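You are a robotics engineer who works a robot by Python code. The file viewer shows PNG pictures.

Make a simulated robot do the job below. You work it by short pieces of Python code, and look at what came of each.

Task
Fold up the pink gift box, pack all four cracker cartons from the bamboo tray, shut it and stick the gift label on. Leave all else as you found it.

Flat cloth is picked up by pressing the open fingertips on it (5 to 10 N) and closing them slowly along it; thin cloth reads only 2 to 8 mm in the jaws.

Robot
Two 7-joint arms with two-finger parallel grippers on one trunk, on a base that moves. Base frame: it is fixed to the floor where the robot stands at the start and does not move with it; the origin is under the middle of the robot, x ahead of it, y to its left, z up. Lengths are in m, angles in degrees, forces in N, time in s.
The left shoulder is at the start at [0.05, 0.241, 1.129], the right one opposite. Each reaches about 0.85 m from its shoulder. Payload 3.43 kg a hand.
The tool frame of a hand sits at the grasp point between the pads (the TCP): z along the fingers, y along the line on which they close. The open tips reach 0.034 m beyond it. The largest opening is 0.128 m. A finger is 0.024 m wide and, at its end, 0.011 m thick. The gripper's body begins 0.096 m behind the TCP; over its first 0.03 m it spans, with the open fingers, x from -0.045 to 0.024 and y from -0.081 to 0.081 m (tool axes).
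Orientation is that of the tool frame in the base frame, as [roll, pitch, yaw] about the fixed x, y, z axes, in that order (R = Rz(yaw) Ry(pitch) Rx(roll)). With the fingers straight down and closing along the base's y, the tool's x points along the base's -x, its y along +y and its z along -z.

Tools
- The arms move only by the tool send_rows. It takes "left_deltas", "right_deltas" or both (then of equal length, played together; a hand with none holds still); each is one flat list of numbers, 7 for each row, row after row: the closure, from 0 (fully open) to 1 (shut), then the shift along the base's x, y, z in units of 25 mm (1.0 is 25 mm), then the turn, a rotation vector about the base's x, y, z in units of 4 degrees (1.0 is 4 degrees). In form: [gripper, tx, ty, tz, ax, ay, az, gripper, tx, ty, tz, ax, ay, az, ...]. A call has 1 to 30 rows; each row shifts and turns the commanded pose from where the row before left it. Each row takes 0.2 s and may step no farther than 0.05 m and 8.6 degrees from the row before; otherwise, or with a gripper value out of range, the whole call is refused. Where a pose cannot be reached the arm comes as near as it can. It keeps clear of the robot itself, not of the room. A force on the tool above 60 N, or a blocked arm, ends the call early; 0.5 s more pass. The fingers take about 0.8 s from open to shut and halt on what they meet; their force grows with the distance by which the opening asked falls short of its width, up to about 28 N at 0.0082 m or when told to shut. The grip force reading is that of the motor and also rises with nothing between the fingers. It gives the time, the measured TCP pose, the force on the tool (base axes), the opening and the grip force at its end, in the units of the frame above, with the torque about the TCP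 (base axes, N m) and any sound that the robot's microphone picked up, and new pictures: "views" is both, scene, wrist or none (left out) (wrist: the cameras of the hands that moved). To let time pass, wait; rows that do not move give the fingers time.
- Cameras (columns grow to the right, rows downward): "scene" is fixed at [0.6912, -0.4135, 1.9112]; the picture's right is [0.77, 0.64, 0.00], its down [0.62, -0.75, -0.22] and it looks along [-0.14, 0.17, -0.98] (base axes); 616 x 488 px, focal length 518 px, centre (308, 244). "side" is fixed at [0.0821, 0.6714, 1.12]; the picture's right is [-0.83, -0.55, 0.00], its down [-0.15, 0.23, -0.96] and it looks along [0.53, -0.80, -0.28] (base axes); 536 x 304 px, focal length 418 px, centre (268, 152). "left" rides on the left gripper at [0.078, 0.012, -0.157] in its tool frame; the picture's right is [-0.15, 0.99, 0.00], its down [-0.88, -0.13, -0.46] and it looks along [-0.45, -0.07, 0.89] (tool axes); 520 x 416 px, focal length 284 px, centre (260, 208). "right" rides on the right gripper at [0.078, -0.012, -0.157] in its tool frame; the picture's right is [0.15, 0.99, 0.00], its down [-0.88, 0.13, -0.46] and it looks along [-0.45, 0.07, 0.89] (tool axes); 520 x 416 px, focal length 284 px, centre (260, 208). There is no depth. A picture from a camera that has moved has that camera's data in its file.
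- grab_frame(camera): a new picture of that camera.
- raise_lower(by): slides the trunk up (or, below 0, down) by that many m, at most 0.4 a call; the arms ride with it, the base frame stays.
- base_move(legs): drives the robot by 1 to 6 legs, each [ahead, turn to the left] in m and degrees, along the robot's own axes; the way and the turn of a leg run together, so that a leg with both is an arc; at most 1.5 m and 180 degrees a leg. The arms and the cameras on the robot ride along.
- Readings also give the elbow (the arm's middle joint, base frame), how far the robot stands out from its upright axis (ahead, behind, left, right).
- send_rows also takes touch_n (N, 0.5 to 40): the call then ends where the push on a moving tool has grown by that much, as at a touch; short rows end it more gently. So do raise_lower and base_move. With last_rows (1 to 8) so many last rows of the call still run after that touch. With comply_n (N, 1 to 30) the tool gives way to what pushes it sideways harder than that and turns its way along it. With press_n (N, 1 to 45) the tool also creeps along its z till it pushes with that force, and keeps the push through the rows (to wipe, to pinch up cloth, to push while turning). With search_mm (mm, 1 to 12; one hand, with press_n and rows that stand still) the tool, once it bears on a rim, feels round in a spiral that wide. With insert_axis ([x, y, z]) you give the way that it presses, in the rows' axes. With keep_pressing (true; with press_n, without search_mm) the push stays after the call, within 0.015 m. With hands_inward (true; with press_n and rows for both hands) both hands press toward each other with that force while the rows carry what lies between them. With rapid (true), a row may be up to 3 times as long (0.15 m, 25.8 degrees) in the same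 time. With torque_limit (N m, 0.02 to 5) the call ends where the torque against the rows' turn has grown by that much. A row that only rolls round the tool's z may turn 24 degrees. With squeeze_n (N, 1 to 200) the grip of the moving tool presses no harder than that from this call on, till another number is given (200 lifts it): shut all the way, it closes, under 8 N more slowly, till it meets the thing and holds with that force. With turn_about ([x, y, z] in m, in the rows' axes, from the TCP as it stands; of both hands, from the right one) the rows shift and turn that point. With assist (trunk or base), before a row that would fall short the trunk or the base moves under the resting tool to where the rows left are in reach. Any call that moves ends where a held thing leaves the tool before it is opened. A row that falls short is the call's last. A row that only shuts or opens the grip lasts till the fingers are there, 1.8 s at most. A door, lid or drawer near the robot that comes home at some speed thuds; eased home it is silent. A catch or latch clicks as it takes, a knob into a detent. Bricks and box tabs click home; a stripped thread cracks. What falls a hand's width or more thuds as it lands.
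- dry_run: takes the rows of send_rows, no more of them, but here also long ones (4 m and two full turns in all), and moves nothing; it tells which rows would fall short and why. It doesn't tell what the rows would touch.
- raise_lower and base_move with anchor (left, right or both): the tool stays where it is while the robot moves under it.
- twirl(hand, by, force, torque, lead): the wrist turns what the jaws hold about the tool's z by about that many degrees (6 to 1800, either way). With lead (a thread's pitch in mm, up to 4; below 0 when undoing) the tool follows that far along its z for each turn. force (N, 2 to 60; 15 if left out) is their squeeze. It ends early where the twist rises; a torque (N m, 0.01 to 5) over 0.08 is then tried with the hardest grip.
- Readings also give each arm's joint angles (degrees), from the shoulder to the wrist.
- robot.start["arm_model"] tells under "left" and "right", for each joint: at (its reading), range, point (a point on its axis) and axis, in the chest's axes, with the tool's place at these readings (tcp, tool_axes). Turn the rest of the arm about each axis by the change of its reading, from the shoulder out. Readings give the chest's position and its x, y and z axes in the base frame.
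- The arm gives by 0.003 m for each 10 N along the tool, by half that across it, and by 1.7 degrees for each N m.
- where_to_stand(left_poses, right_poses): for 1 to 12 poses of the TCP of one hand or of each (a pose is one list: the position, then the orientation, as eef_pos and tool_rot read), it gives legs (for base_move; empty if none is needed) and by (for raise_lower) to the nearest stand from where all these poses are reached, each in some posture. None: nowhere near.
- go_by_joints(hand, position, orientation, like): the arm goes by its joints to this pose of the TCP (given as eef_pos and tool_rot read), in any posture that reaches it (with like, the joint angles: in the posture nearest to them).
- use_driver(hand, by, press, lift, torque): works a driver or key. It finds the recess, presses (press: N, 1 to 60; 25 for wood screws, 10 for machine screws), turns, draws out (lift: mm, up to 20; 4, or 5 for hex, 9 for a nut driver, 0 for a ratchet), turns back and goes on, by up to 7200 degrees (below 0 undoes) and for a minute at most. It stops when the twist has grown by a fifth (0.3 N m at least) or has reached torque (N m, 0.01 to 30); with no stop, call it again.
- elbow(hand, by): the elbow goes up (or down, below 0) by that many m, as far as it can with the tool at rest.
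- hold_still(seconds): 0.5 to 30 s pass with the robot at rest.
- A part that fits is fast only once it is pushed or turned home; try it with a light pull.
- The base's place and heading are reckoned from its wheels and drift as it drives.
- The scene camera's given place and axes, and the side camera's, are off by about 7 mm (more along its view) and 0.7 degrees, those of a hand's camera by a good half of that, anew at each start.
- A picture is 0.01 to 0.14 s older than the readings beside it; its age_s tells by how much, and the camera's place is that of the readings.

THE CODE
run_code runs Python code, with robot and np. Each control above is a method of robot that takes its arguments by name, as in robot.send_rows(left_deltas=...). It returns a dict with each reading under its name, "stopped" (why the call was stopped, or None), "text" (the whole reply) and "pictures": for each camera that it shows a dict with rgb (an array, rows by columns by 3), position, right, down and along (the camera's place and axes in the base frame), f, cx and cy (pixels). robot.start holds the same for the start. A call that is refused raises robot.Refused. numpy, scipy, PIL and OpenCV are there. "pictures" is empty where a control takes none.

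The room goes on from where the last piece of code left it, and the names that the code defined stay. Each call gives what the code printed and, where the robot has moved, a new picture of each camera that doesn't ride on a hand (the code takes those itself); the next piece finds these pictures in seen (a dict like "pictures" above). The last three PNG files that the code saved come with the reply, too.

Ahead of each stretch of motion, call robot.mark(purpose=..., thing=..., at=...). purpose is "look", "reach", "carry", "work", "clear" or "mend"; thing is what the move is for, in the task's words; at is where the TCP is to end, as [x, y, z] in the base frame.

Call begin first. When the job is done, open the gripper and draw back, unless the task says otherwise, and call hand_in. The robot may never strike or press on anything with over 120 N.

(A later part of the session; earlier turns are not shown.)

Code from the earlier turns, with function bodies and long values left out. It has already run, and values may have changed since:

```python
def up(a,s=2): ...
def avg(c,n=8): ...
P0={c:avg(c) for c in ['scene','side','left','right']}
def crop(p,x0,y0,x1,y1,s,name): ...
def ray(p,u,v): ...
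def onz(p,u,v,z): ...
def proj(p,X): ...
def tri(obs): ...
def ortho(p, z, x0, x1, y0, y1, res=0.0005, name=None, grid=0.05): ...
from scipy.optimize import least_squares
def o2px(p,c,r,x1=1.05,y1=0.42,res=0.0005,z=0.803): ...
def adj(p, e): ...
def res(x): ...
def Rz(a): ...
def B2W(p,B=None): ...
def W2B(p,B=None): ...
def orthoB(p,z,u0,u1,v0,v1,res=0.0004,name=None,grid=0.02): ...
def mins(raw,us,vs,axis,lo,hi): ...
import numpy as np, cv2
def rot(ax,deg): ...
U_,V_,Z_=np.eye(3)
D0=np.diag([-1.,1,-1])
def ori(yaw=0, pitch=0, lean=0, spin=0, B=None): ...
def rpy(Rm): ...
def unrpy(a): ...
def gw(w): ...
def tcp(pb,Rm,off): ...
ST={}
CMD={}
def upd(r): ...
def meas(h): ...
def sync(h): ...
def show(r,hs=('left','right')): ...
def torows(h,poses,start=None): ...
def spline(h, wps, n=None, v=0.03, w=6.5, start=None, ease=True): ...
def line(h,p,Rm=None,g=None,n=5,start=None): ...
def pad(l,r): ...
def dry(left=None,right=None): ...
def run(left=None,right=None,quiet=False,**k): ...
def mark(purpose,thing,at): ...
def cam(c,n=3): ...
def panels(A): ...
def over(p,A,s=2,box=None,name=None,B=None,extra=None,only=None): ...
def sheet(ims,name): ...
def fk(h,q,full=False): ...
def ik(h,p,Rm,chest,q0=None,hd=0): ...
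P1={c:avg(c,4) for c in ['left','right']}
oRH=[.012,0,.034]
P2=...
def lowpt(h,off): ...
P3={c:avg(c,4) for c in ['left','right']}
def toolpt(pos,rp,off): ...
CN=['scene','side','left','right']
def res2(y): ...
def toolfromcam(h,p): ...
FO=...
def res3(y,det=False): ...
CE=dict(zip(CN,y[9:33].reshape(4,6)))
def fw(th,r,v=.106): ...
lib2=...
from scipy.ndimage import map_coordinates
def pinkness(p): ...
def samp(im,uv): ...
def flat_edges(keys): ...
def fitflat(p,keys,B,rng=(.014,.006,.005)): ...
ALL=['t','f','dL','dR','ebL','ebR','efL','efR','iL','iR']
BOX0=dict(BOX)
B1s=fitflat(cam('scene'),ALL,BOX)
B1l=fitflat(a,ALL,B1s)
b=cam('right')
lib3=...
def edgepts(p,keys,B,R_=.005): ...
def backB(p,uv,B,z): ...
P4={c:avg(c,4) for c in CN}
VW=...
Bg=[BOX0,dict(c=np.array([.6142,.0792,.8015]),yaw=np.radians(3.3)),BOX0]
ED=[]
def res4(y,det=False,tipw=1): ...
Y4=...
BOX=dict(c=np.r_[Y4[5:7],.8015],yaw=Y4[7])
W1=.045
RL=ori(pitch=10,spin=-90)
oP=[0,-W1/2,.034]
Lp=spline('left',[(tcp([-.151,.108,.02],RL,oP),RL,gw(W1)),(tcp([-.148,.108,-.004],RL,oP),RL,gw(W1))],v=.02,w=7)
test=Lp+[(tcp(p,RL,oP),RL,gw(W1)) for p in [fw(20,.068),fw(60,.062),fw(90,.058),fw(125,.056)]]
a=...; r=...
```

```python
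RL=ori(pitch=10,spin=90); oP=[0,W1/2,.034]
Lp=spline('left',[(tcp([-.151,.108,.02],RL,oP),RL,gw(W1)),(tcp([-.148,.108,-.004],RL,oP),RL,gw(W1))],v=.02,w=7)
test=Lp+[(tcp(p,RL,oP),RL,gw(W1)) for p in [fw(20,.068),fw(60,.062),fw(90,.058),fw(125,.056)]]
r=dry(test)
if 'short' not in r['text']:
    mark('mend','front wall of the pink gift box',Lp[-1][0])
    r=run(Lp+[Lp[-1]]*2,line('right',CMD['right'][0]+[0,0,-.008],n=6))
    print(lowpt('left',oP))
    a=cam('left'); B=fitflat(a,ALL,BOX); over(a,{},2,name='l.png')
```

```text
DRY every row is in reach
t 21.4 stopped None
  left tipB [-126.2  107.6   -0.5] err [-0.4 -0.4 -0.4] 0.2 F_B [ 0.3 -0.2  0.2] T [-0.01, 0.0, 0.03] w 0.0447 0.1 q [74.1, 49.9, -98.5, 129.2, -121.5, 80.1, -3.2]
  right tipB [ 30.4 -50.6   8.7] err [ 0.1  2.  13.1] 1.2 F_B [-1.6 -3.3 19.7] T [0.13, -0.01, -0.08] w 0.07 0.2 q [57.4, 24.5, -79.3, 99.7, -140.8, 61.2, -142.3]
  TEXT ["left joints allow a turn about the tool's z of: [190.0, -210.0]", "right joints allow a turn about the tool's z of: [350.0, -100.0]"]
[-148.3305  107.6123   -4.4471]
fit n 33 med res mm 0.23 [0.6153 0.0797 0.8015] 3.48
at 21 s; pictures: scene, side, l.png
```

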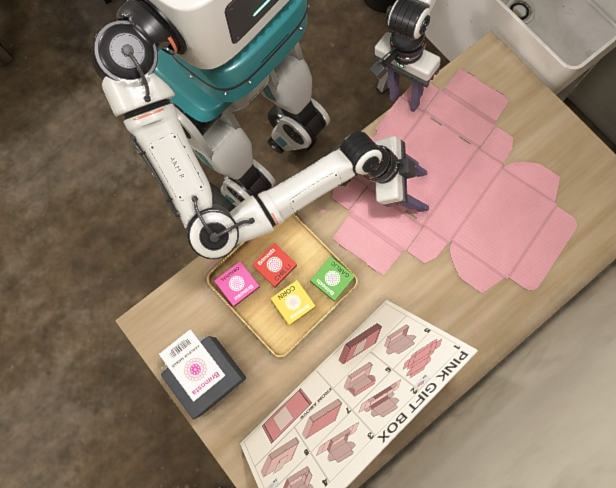

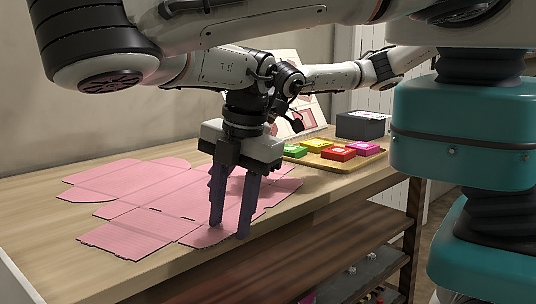

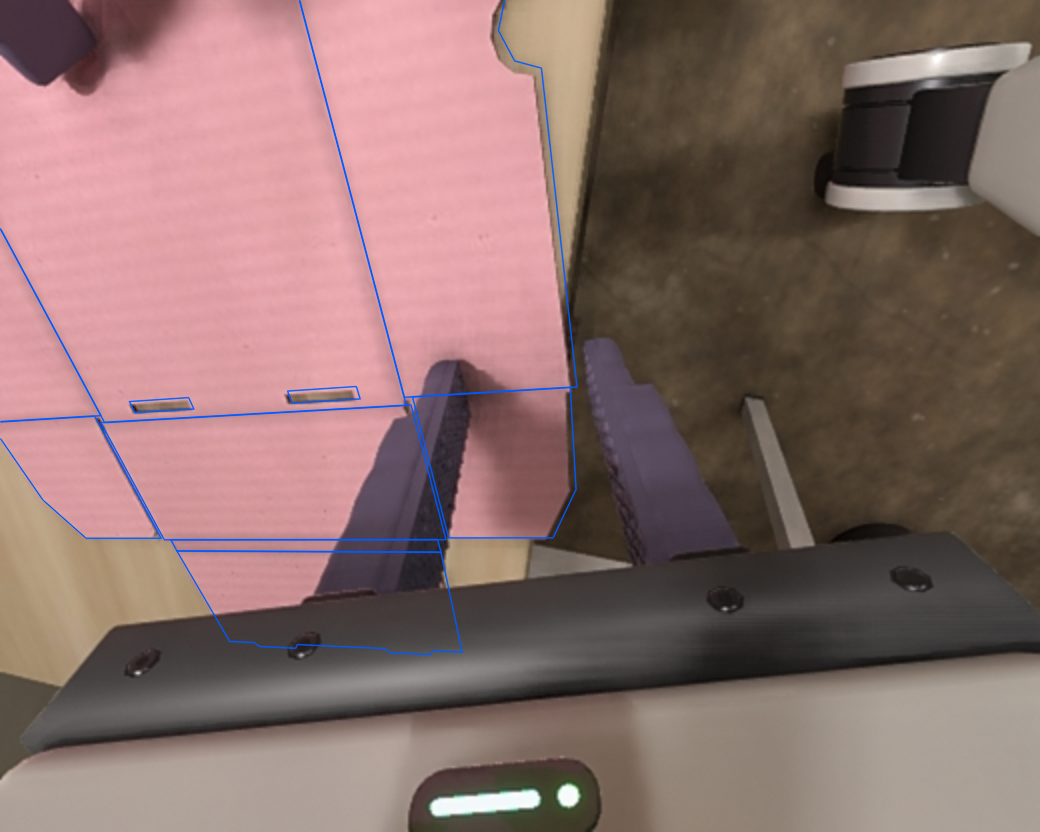

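```python
g1=gw(W1)
Lp=[(tcp([u,.108,-.004],RL,oP),RL,g1) for u in [-.146,-.144,-.143]+list(np.arange(-.1425,-.136,.0005))]
mark('work','front wall of the pink gift box',Lp[-1][0])
r=run(Lp,touch_n=2.5); print(lowpt('left',oP)); show(r,['right'])
```

```text
t 23.9 stopped stopped in row 10 (left hand): the force on the tool changed by as much as was asked; the commanded pose now lies on the row's line, as far along as the tool got
  left tipB [-117.6  106.8   -0.3] err [0. 0. 0.] 0.0 F_B [-0.4  0.7 -0.2] T [0.0, -0.03, 0.03] w 0.0447 0.0 q [74.3, 49.6, -98.1, 127.9, -120.8, 79.8, -4.2]
  TEXT ["left joints allow a turn about the tool's z of: [180.0, -210.0]", "stopped in row 10 (left hand): the force on the tool changed by as much as was asked; the commanded pose now lies on the row's line, as far along as the tool got"]
[-139.728   106.8064   -4.2189]
t 23.9 stopped stopped in row 10 (left hand): the force on the tool changed by as much as was asked; the commanded pose now lies on the row's line, as far along as the tool got
  right tipB [ 31.8 -50.3   8.2] err [ 1.4  2.3 12.6] 1.4 F_B [-0.7  0.2  3.2] T [0.01, -0.02, -0.02] w 0.0703 0.1 q [57.4, 24.6, -79.4, 99.9, -141.0, 61.2, -142.0]
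  TEXT ["left joints allow a turn about the tool's z of: [180.0, -210.0]", "stopped in row 10 (left hand): the force on the tool changed by as much as was asked; the commanded pose now lies on the row's line, as far along as the tool got"]
at 24 s; pictures: scene, side
```

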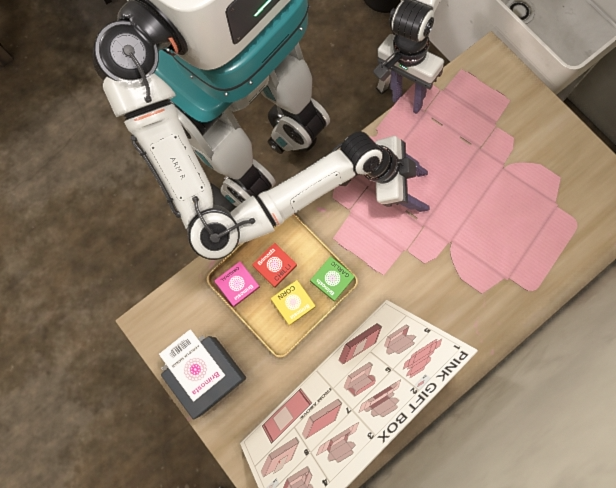

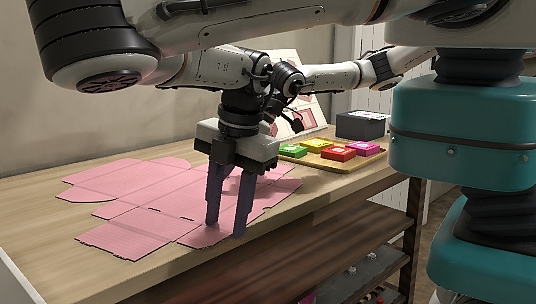

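```python
sync('right'); CMD['right']=(CMD['right'][0],CMD['right'][1],gw(.07))
r=run(right=line('right',CMD['right'][0]+[0,0,-.011],n=4))
p0=CMD['left'][0].copy(); RLc=CMD['left'][1]
def arcF(th,dr,L=.0685):
    t=np.radians(th); return p0+Rz(BOX['yaw'])@np.array([L-(L-dr)*np.cos(t),0,(L-dr)*np.sin(t)])
Lp=[(arcF(th,dr),RLc,g1) for th,dr in [(0,.001),(0,.0018),(2,.002),(5,.002),(9,.002),(13,.002),(17,.002),(21,.002),(25,.002),(25,.002),(25,.002),(25,.002)]]
mark('work','front wall of the pink gift box',Lp[-1][0])
r=run(Lp); show(r,['right'])
over(cam('left'),{'f':25},2,name='l.png'); over(cam('side'),{'f':25},5,(40,100,340,290),name='s.png')
```

```text
t 24.9 stopped None
  right tipB [ 31.8 -50.3   8.1] err [-0.3 -0.2 10.6] 0.7 F_B [-5.8 -4.  19. ] T [0.04, 0.02, -0.08] w 0.0703 0.2 q [57.1, 24.7, -79.5, 99.8, -141.7, 60.3, -141.9]
  TEXT ["right joints allow a turn about the tool's z of: [350.0, -100.0]"]
t 27.8 stopped None
  left tipB [-111.4  107.    29.4] err [-2.1  0.   1.6] 0.1 F_B [-0.1 -0.2 -0.1] T [-0.01, -0.02, -0.01] w 0.0447 0.1 q [77.4, 49.9, -95.3, 128.3, -115.8, 82.3, -5.8]
  TEXT ["left joints allow a turn about the tool's z of: [170.0, -200.0]"]
t 27.8 stopped None
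  right tipB [ 32.1 -50.2   8.2] err [-0.1 -0.1 10.6] 0.9 F_B [-3.5 -3.8 19.3] T [0.06, 0.0, -0.1] w 0.0703 0.0 q [57.0, 24.8, -79.4, 99.9, -141.8, 60.3, -141.8]
  TEXT ["left joints allow a turn about the tool's z of: [170.0, -200.0]"]
at 28 s; pictures: scene, side, l.png, s.png
```

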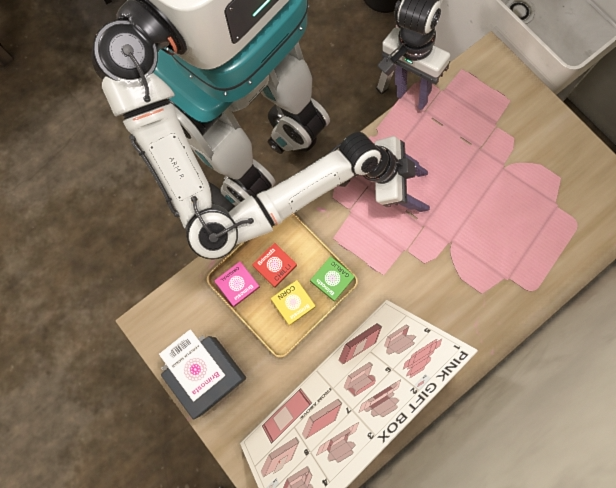

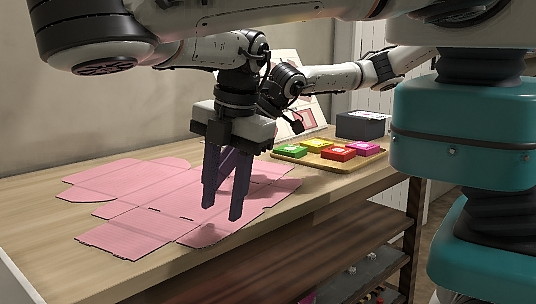

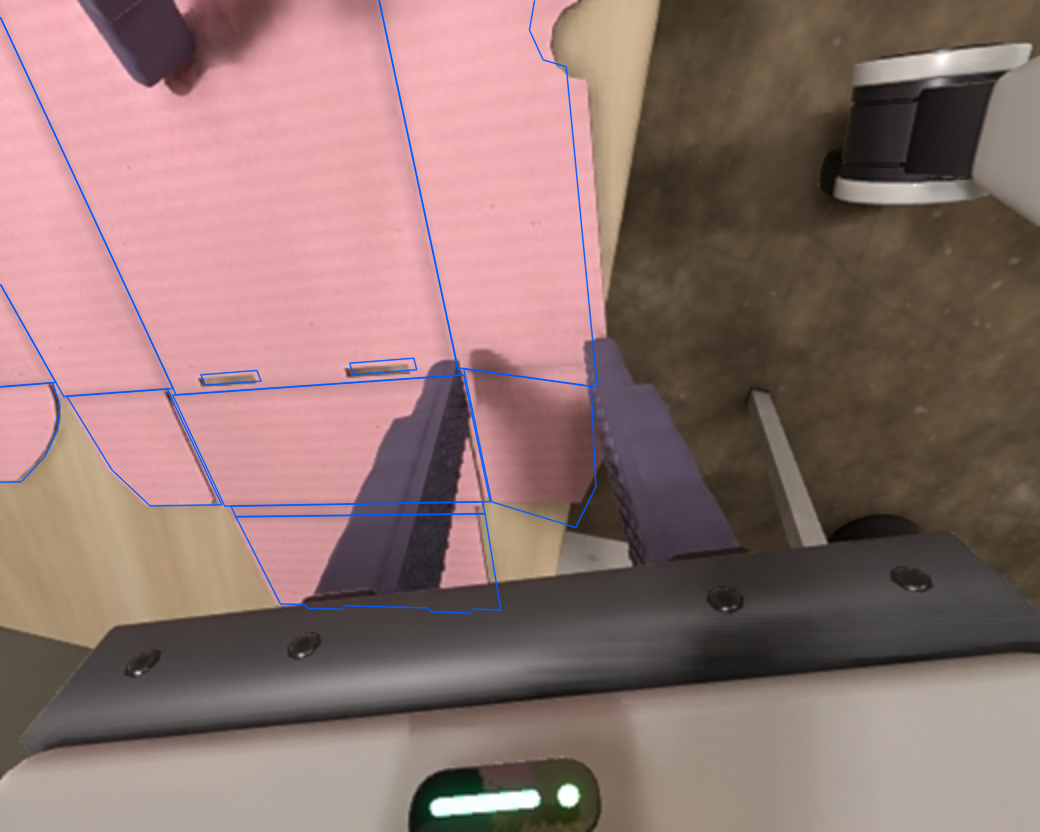

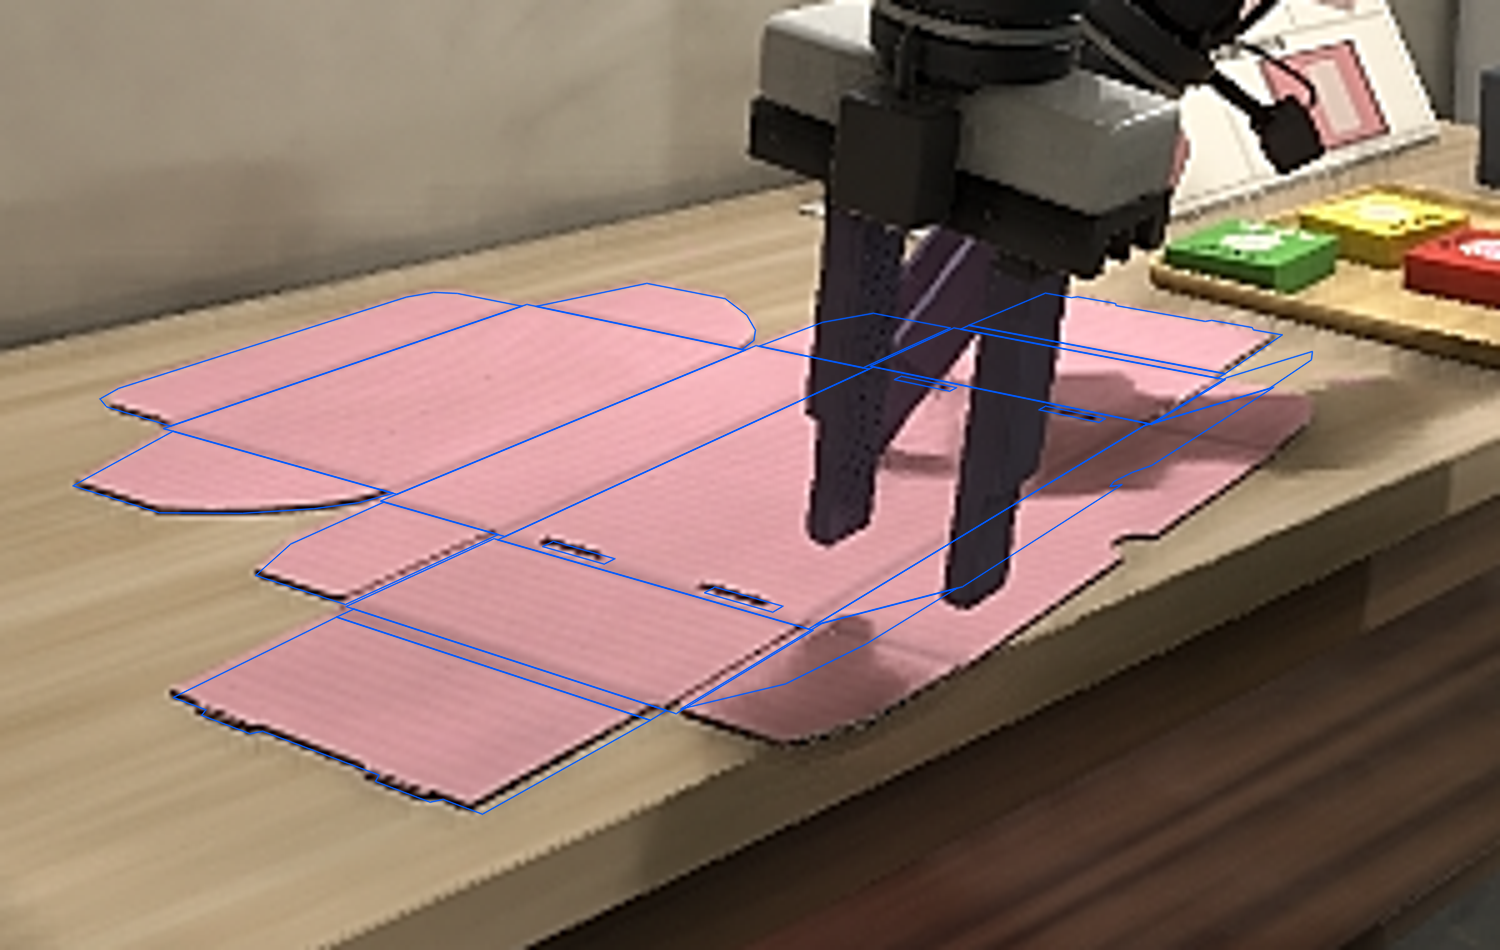

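```python
Bprev=fitflat(cam('scene'),ALL,BOX)
dW=Rz(BOX['yaw'])@np.array([-.056,.015,0])
pr=CMD['right'][0]+dW
Rp=spline('right',[(CMD['right'][0]+dW*.15+[0,0,.003],CMD['right'][1],CMD['right'][2]),(pr+[0,0,.003],CMD['right'][1],CMD['right'][2])],v=.008)+[(pr,CMD['right'][1],CMD['right'][2])]*3
W1=.06; g1=gw(W1); RL=ori(pitch=22,spin=90); oP=[0,W1/2,.034]
Lp=spline('left',[(tcp([-.22,.118,.02],RL,oP),RL,g1)],v=.012)
r=dry(Lp+[(tcp([-.21,.118,-.03],RL,oP),RL,g1)],Rp)
if 'short' not in r['text']:
    mark('mend','pink gift box',pr)
    r=run(Lp,Rp)
    Bs=fitflat(cam('scene'),ALL,dict(c=BOX['c']+dW,yaw=BOX['yaw']),rng=(.02,.012,.006,.005))
    a=cam('left'); over(a,{},2,name='l.png',B=Bs)
```

```text
fit n 224 med res mm 0.37 [0.6155 0.0804 0.8015] 3.01
DRY left hand would fall short: row 7, 8, 9, 10, 11, 12, 13 (row 7: joint 4 at its end (1 is at the shoulder); short by 0.003 m and 0.0 degrees; the last pose is in reach with the trunk moved by -0.35 m; with assist the robot looks for a place from which the rows are in reach)
at 28 s; pictures: scene, side
```

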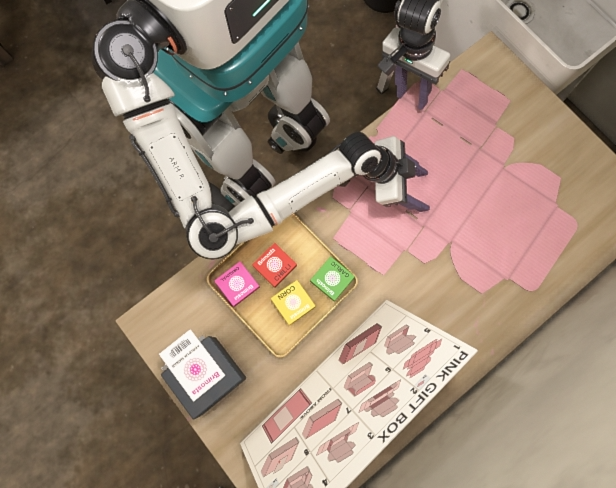

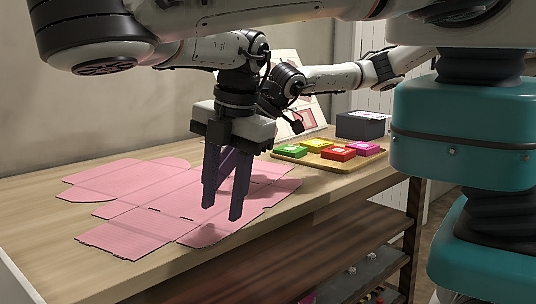

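```python
mark('mend','pink gift box',meas('right')[0]+[-.055,0,0])
pl0=meas('left')[0].copy(); pr0=meas('right')[0].copy()
r=robot.base_move(legs=[[-0.055,0]]); upd(r); print(r['text'])
dl=meas('left')[0]-pl0; print(dl,meas('right')[0]-pr0)
Bs=fitflat(cam('scene'),ALL,dict(c=Bprev['c']+[-.053,0,0],yaw=Bprev['yaw']),rng=(.02,.012,.006,.005))
a=cam('left'); Bl=fitflat(a,ALL,Bs); b=cam('right'); Br=fitflat(b,ALL,Bs); over(a,{},2,name='l.png',B=Bs)
```

```text
t: 29.0
left_eef_pos: [0.4365, 0.1799, 0.8631]
left_tool_rot: [-169.8, 0.0, -86.5]
left_contact_force: [0.3, -1.2, -0.1]
left_wrist_torque: [-0.06, -0.02, 0.04]
left_grip_width: 0.0447
left_finger_force: 0.1
left_joint angles: [77.3, 49.9, -95.4, 128.3, -116.0, 82.2, -5.7]
left_elbow: [0.3236, 0.4685, 1.1365]
right_eef_pos: [0.5786, 0.0194, 0.8374]
right_tool_rot: [-179.9, 37.4, -140.5]
right_contact_force: [-2.3, -2.5, 18.9]
right_wrist_torque: [0.1, -0.04, -0.21]
right_grip_width: 0.0695
right_finger_force: 0.0
right_joint angles: [56.9, 24.7, -79.4, 99.7, -142.2, 60.1, -141.6]
right_elbow: [0.3593, -0.3515, 1.0255]
trunk travel left (down, up): [-0.355, 0.046]
robot x, y, heading: [0.0639, -0.0011, 0.3]
stands out: [0.566, 0.28, 0.526, 0.413]
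chest position: [0.0632, 0.0006, 1.1838]
chest axes: [[1.0, 0.0023, 0.002], [-0.0023, 1.0, 0.0002], [-0.002, -0.0002, 1.0]]
[-0.0537  0.0005 -0.0013] [-0.0541  0.0013  0.0007]
fit n 197 med res mm 0.37 [0.5742 0.0815 0.8015] 1.05
fit n 24 med res mm 0.09 [0.5733 0.0829 0.8015] 0.81
fit n 62 med res mm 0.19 [0.5743 0.0814 0.8015] 0.87
at 29 s; pictures: scene, side, l.png
```

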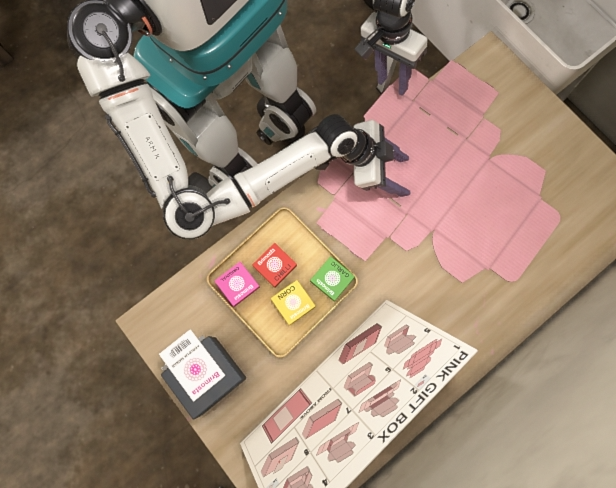

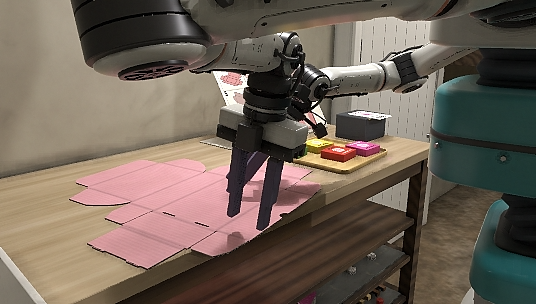

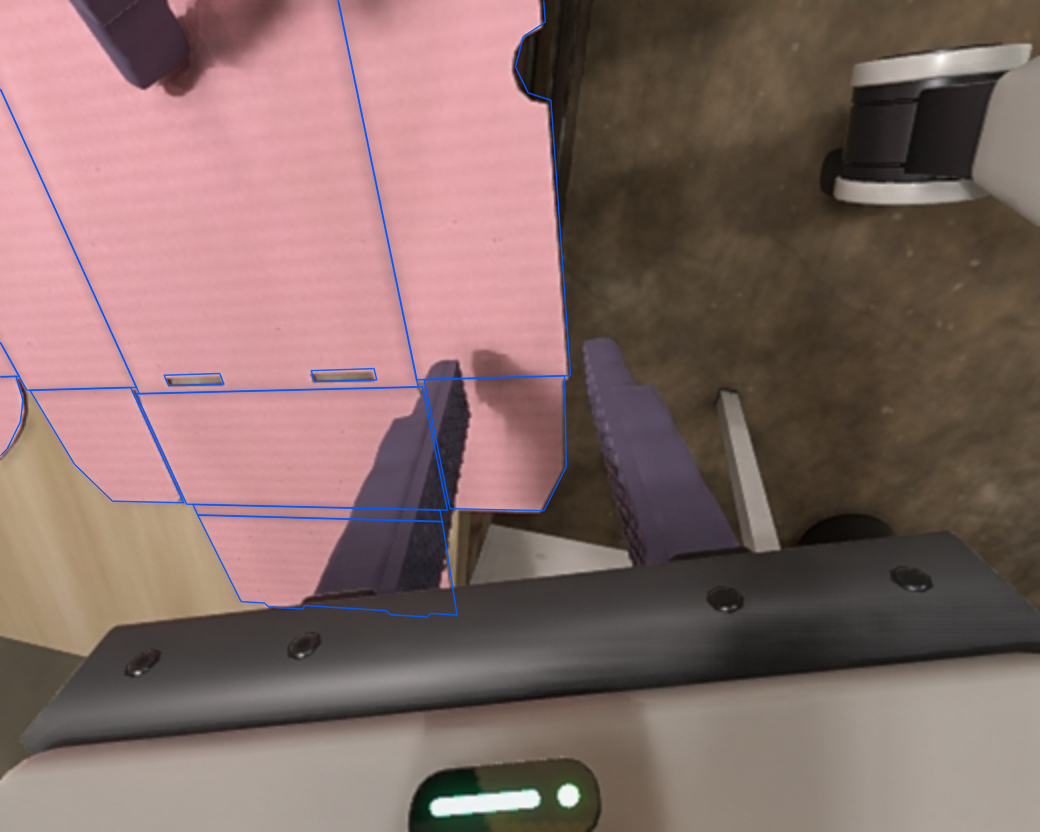

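```python
BOX=dict(c=np.array([.5738,.0820,.8015]),yaw=np.radians(.95))
sync('left'); CMD['left']=(CMD['left'][0],CMD['left'][1],gw(.045))
pr_,Rr_=meas('right'); CMD['right']=(pr_+[0,0,-.011],Rr_,gw(.07)); print(lowpt('right',oRH))
W1=.12; g1=gw(W1); RL=ori(pitch=20,spin=90); oP=[0,W1/2,.034]; vv=.098
def fw(th,r,v=vv): t=np.radians(th); return [-.074-r*np.cos(t),v,.001+r*np.sin(t)]
Ra=ori(pitch=15,spin=90)
Lp=spline('left',[(tcp([-.153,vv,.002],Ra,[0,.042,.034]),Ra,gw(.084)),(tcp([-.143,vv,-.028],RL,oP),RL,g1)],v=.01)
L2=[(tcp(p,RL,oP),RL,g1) for p in [[-.137,vv,-.031],[-.133,vv,-.030],[-.132,vv,-.025],[-.132,vv,-.018],[-.132,vv,-.010],fw(0,.058),fw(9,.058),fw(17,.058),fw(24,.058),fw(26,.058),fw(26,.058),fw(26,.058)]]
r=dry(Lp+L2+[(tcp(fw(a,.056),RL,oP),RL,g1) for a in(60,90,120)])
if 'short' not in r['text']:
    mark('mend','front wall of the pink gift box',Lp[-1][0])
    r=run(Lp+[Lp[-1]]*2)
    mark('work','front wall of the pink gift box',L2[-1][0])
    r=run(L2); show(r,['right'])
    over(cam('left'),{'f':33},2,name='l.png'); over(cam('side'),{'f':33},5,(60,100,360,290),name='s.png')
```

```text
[ 12.4932 -55.7888   1.6014]
DRY every row is in reach
t 31.6 stopped None
  left tipB [-87.8  97.1  -6.4] err [-0.9 -0.9  1.1] 0.4 F_B [0.2 0.7 0. ] T [0.0, 0.0, 0.01] w 0.1205 0.1 q [72.3, 48.7, -99.1, 124.9, -132.7, 76.0, -5.6]
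  TEXT ["left joints allow a turn about the tool's z of: [190.0, -220.0]"]
t 34.1 stopped None
  left tipB [-72.7  97.7  46. ] err [-2.7 -0.4 -0.9] 0.5 F_B [-3.1  1.6 -3.2] T [0.11, 0.07, -0.12] w 0.1216 2.6 q [78.1, 49.0, -94.2, 126.0, -123.7, 80.9, -8.8]
  TEXT ["left joints allow a turn about the tool's z of: [180.0, -220.0]"]
t 34.1 stopped None
  right tipB [ 23.8 -48.8  12.8] err [ 3.6  0.8 14.6] 1.0 F_B [3.7 0.2 8.3] T [0.33, -0.02, -0.15] w 0.0696 0.1 q [57.0, 24.9, -79.1, 100.0, -142.5, 59.6, -141.1]
  TEXT ["left joints allow a turn about the tool's z of: [180.0, -220.0]"]
at 34 s; pictures: scene, side, l.png, s.png
```

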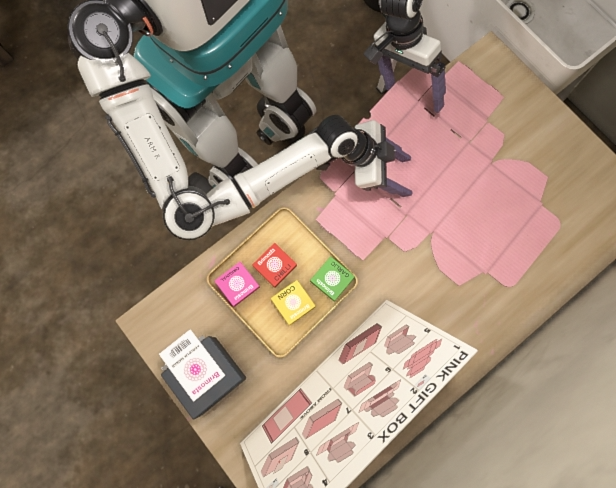

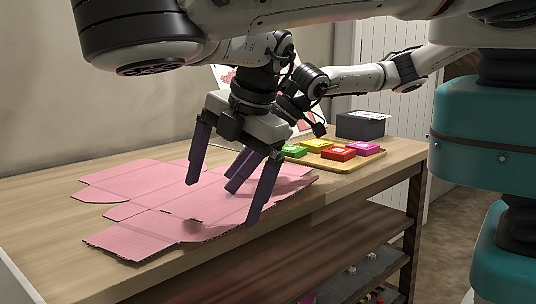

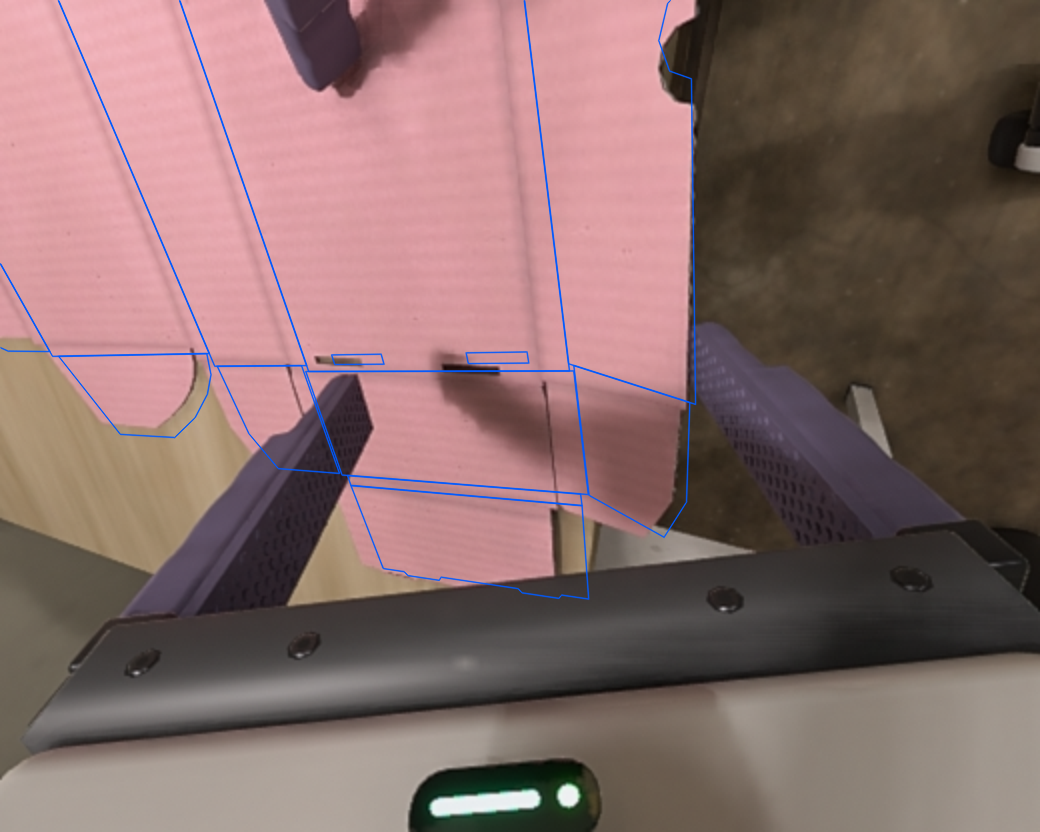

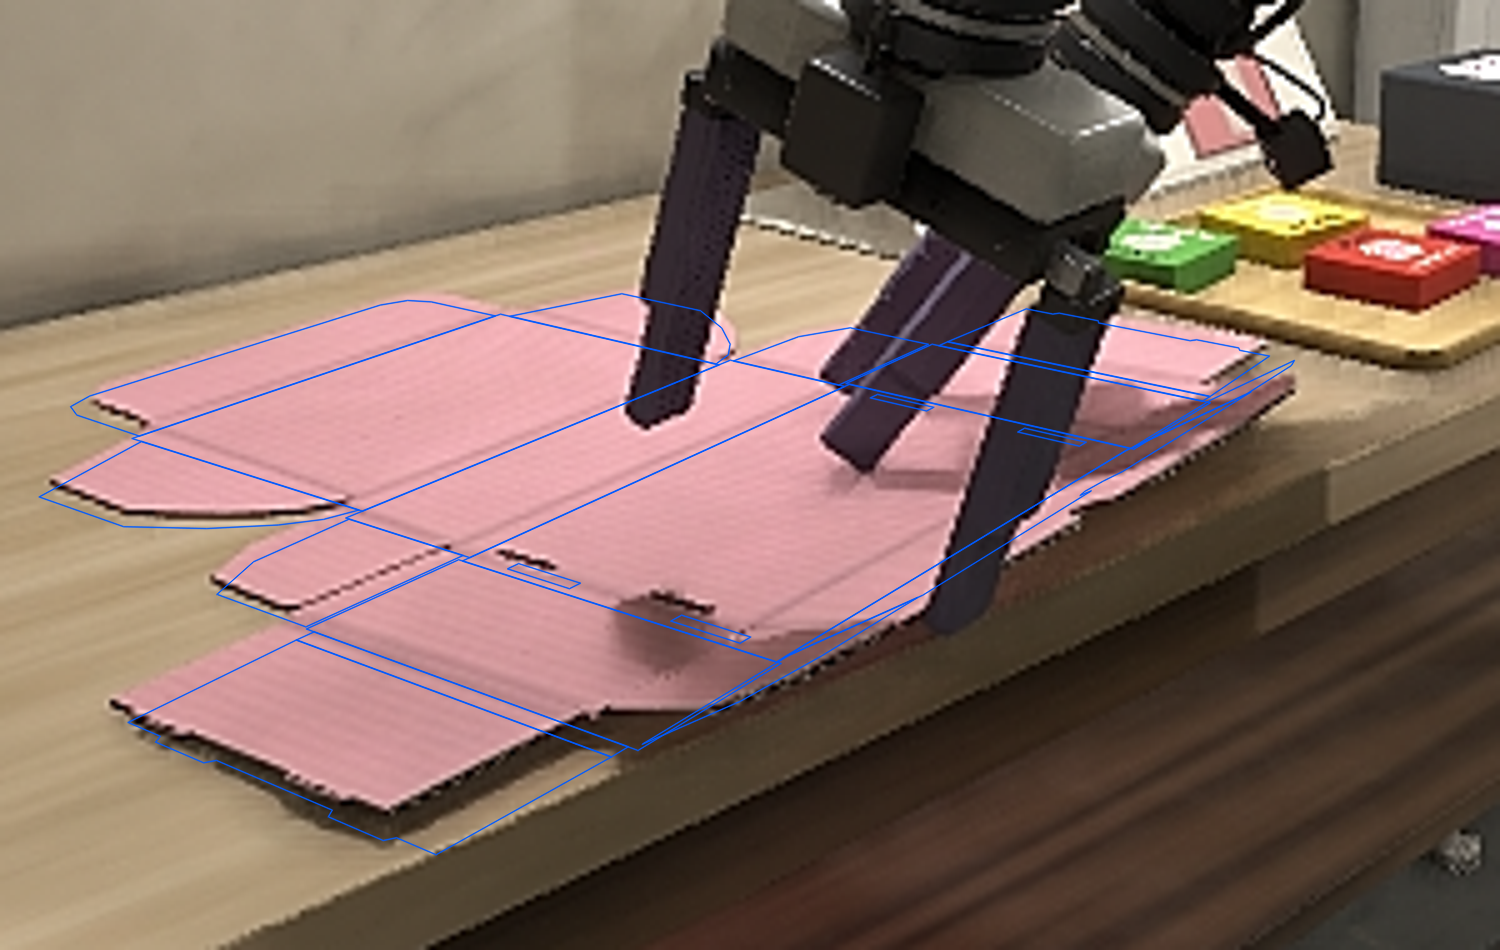

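```python
sc_=cam('scene'); Bs=fitflat(sc_,['t','dL','dR','ebR','iR','ebL'],BOX,rng=(.02,.012,.006,.005))
b=cam('right'); Br=fitflat(b,['t','dL','dR','ebR','iR'],Bs)
BOX=Bs; print(lowpt('left',oP),lowpt('right',oRH))
over(b,{'f':25},2,name='r.png'); over(cam('left'),{'f':25},2,name='l.png')
```

```text
fit n 164 med res mm 0.28 [0.5796 0.0826 0.8015] -1.36
fit n 63 med res mm 0.32 [0.5816 0.0834 0.8015] -1.13
[-138.8469   91.9897   25.8437] [ 12.7989 -54.5775   5.3809]
at 34 s; pictures: r.png, l.png
```

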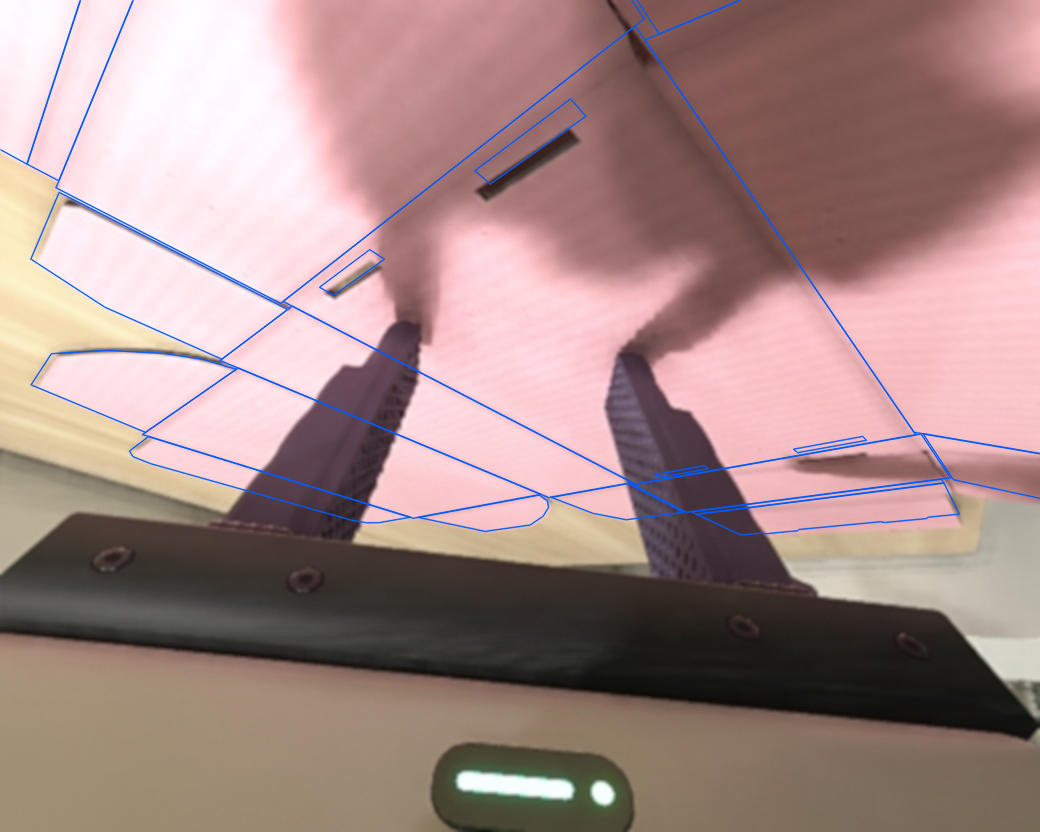

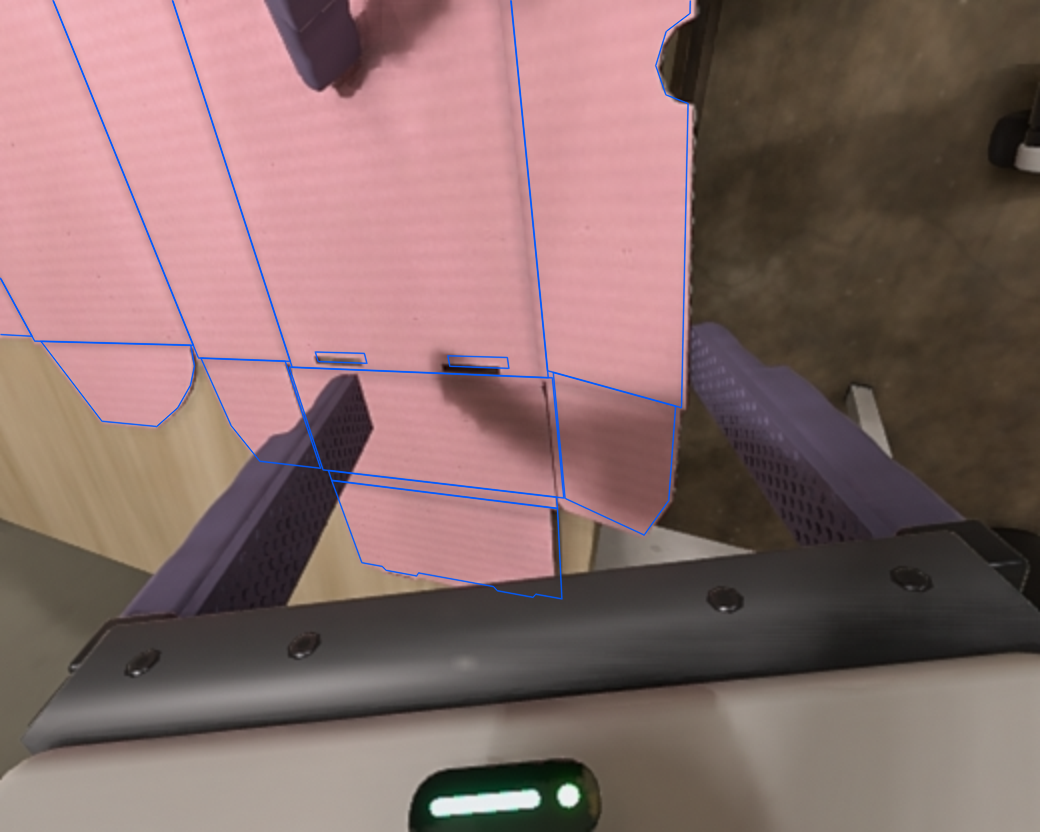

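```python
BOX=dict(c=np.array([.5805,.0830,.8015]),yaw=np.radians(-1.3)); vv=.092
RLc=CMD['left'][1]
pr=CMD['right'][0]+[0,0,-.016]
mark('work','front wall of the pink gift box',tcp(fw(60,.055,vv),RLc,oP))
r=run(line('left',CMD['left'][0]+[.004,0,0],n=5)+[(CMD['left'][0]+[.004,0,0],RLc,g1)]*2,line('right',pr,n=5))
print(lowpt('left',oP),lowpt('right',oRH))
if np.linalg.norm(ST['left_contact_force'])>2:
    print('cmd',W2B(CMD['left'][0]+RLc@oP))
    L2=[(tcp(fw(a,rr,vv),RLc,oP),RLc,g1) for a,rr in[(29,.0615),(35,.060),(42,.058),(49,.056),(56,.055),(60,.054),(60,.054),(60,.054)]]
    r=run(L2); show(r,['right']); print(lowpt('left',oP))
over(cam('left'),{'f':62},2,name='l.png'); over(cam('side'),{'f':62},5,(60,100,360,290),name='s.png')
```

```text
t 36.5 stopped None
  left tipB [-76.7  93.4  46.6] err [-0.7 -0.8 -0.4] 0.4 F_B [-0.3 -0.2  0.5] T [-0.02, 0.0, 0.0] w 0.1205 0.0 q [78.1, 48.7, -94.0, 124.5, -123.7, 80.2, -9.5]
  right tipB [ 18.1 -49.6   8.7] err [ 2.3  0.1 26.2] 1.6 F_B [-3.  -3.4 26.8] T [0.12, -0.04, -0.24] w 0.0702 0.3 q [56.3, 25.1, -79.5, 99.9, -144.0, 58.6, -140.7]
  TEXT ["left joints allow a turn about the tool's z of: [180.0, -220.0]", "right joints allow a turn about the tool's z of: [350.0, -100.0]"]
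[-132.9776   91.2143   25.796 ] [ 11.058  -55.6801   1.1252]
at 37 s; pictures: scene, side, l.png, s.png
```

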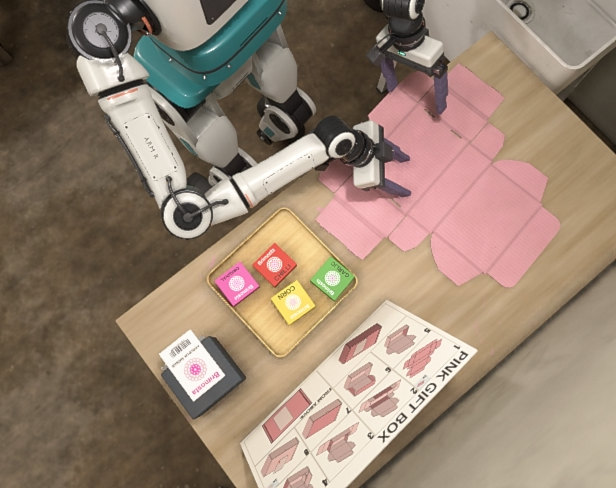

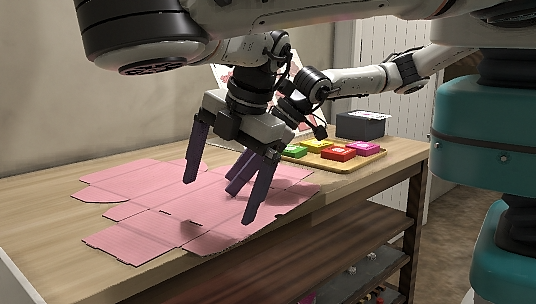

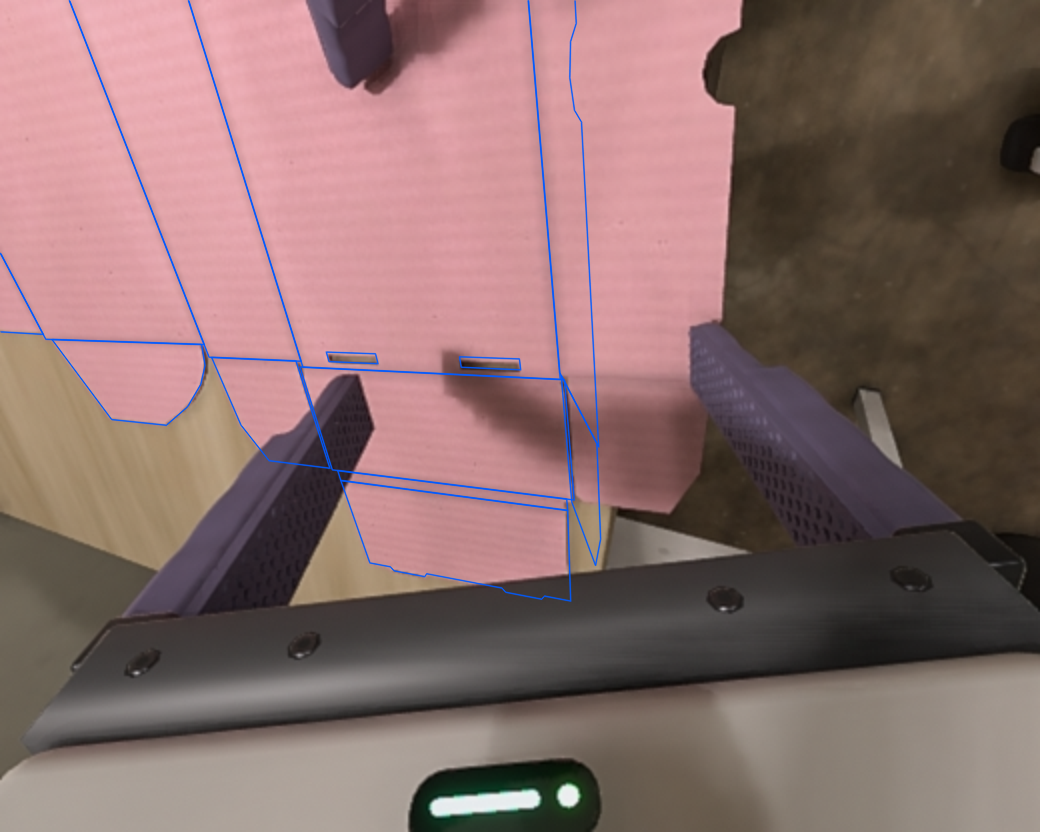

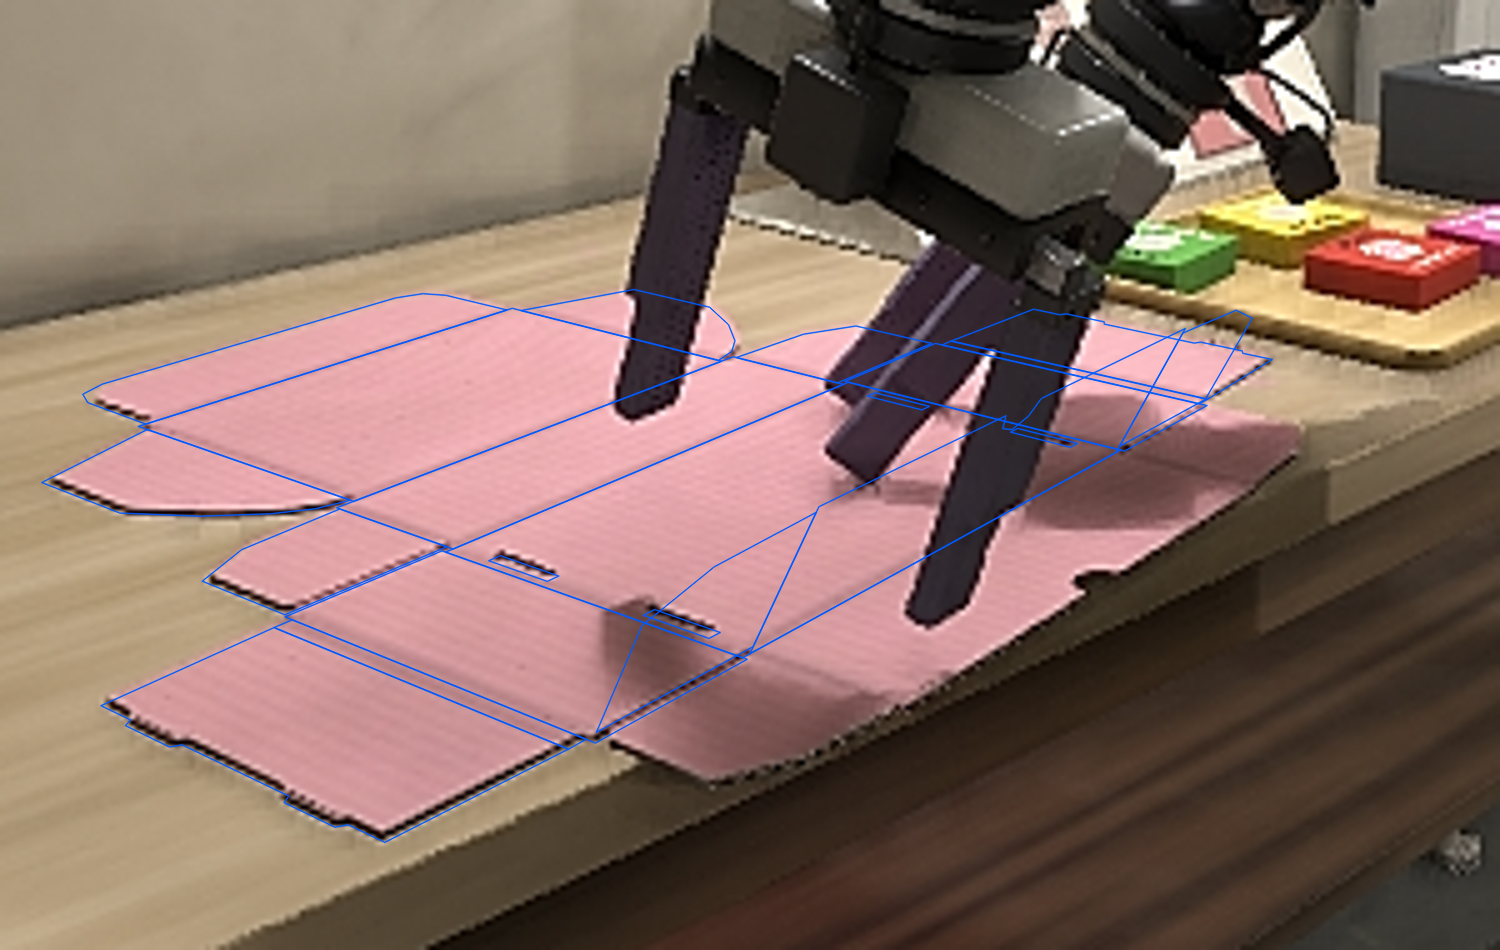

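```python
def ori2(pitch=0,lean=0,spin=0,yaw=0): return Rz(BOX['yaw'])@rot(Z_,yaw)@rot(V_,-pitch)@rot(U_,lean)@rot(Z_,spin)@D0
Bs=fitflat(cam('scene'),ALL,BOX); Bl=fitflat(cam('left'),ALL,Bs); Br=fitflat(cam('right'),ALL,Bs)
BOX=dict(c=(Bs['c']*2+Bl['c']+Br['c'])/4,yaw=Bs['yaw'])
# table edge in box frame
Sc=adj(P0['scene'],CE['scene']); TE=[onz(Sc,290/2.5,801/2.5,.8015),onz(Sc,1228/2.5,80/2.5,.8015)]
def uedge(v): a,b=W2B(TE[0]),W2B(TE[1]); return a[0]+(b[0]-a[0])*(v-a[1])/(b[1]-a[1])
print([round(uedge(v),4) for v in(0,.04,.06,.1,.18,.26)])
pm,Rm_=meas('right'); CMD['right']=(pm+[0,0,-.016],CMD['right'][1],gw(.07))
RH=ori(yaw=15,pitch=35); WH=.074
Rp=spline('right',[(pm+[0,0,.004],CMD['right'][1],gw(.07)),(tcp([.030,-.063,.007],RH,oRH),RH,gw(WH))],v=.008)
W1=.08; g1=gw(W1); RL=ori2(pitch=35,lean=-15,spin=90); oP=[0,W1/2,.034]; vv=.062
Ra=ori2(pitch=28,lean=-8,spin=90)
Lp=spline('left',[(tcp([-.158,.078,.010],Ra,[0,.05,.034]),Ra,gw(.10)),(tcp([-.150,vv,-.012],RL,oP),RL,g1),(tcp([-.136,vv,-.020],RL,oP),RL,g1)],v=.012)
r=dry(Lp+[(tcp(fw(a,.054,vv),RL,oP),RL,g1) for a in(0,30,60,90,120)],Rp)
if 'short' not in r['text']:
    mark('mend','front wall of the pink gift box',Lp[-1][0])
    r=run(Lp,Rp); print(lowpt('left',oP),lowpt('right',oRH))
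    over(cam('left'),{},2,name='l.png')
```

```text
fit n 203 med res mm 0.38 [0.5797 0.0827 0.8015] -1.7
fit n 60 med res mm 0.2 [0.5799 0.0846 0.8015] -1.64
fit n 59 med res mm 0.17 [0.5793 0.084  0.8015] -1.8
[np.float64(-0.1229), np.float64(-0.1163), np.float64(-0.1129), np.float64(-0.1063), np.float64(-0.0931), np.float64(-0.0799)]
DRY every row is in reach
t 39.9 stopped None
  left tipB [-103.5   61.6    3.4] err [-0.3 -0.3  0.5] 0.4 F_B [ 0.1  1.4 -0.7] T [0.01, -0.03, -0.03] w 0.0797 0.0 q [62.4, 60.9, -100.8, 134.5, -160.5, 56.2, -2.1]
  right tipB [ 38.2 -60.4  15.1] err [-1.2  0.1  1.3] 0.2 F_B [ 0.5  0.4 -0.4] T [0.0, -0.01, -0.01] w 0.0739 0.0 q [56.1, 14.3, -76.7, 94.7, -153.2, 79.1, -117.0]
  TEXT ["left joints allow a turn about the tool's z of: [180.0, -250.0]", "right joints allow a turn about the tool's z of: [300.0, -110.0]"]
[-136.3719   61.4343  -19.4662] [ 28.6796 -62.9346   8.2324]
at 40 s; pictures: scene, side, l.png
```

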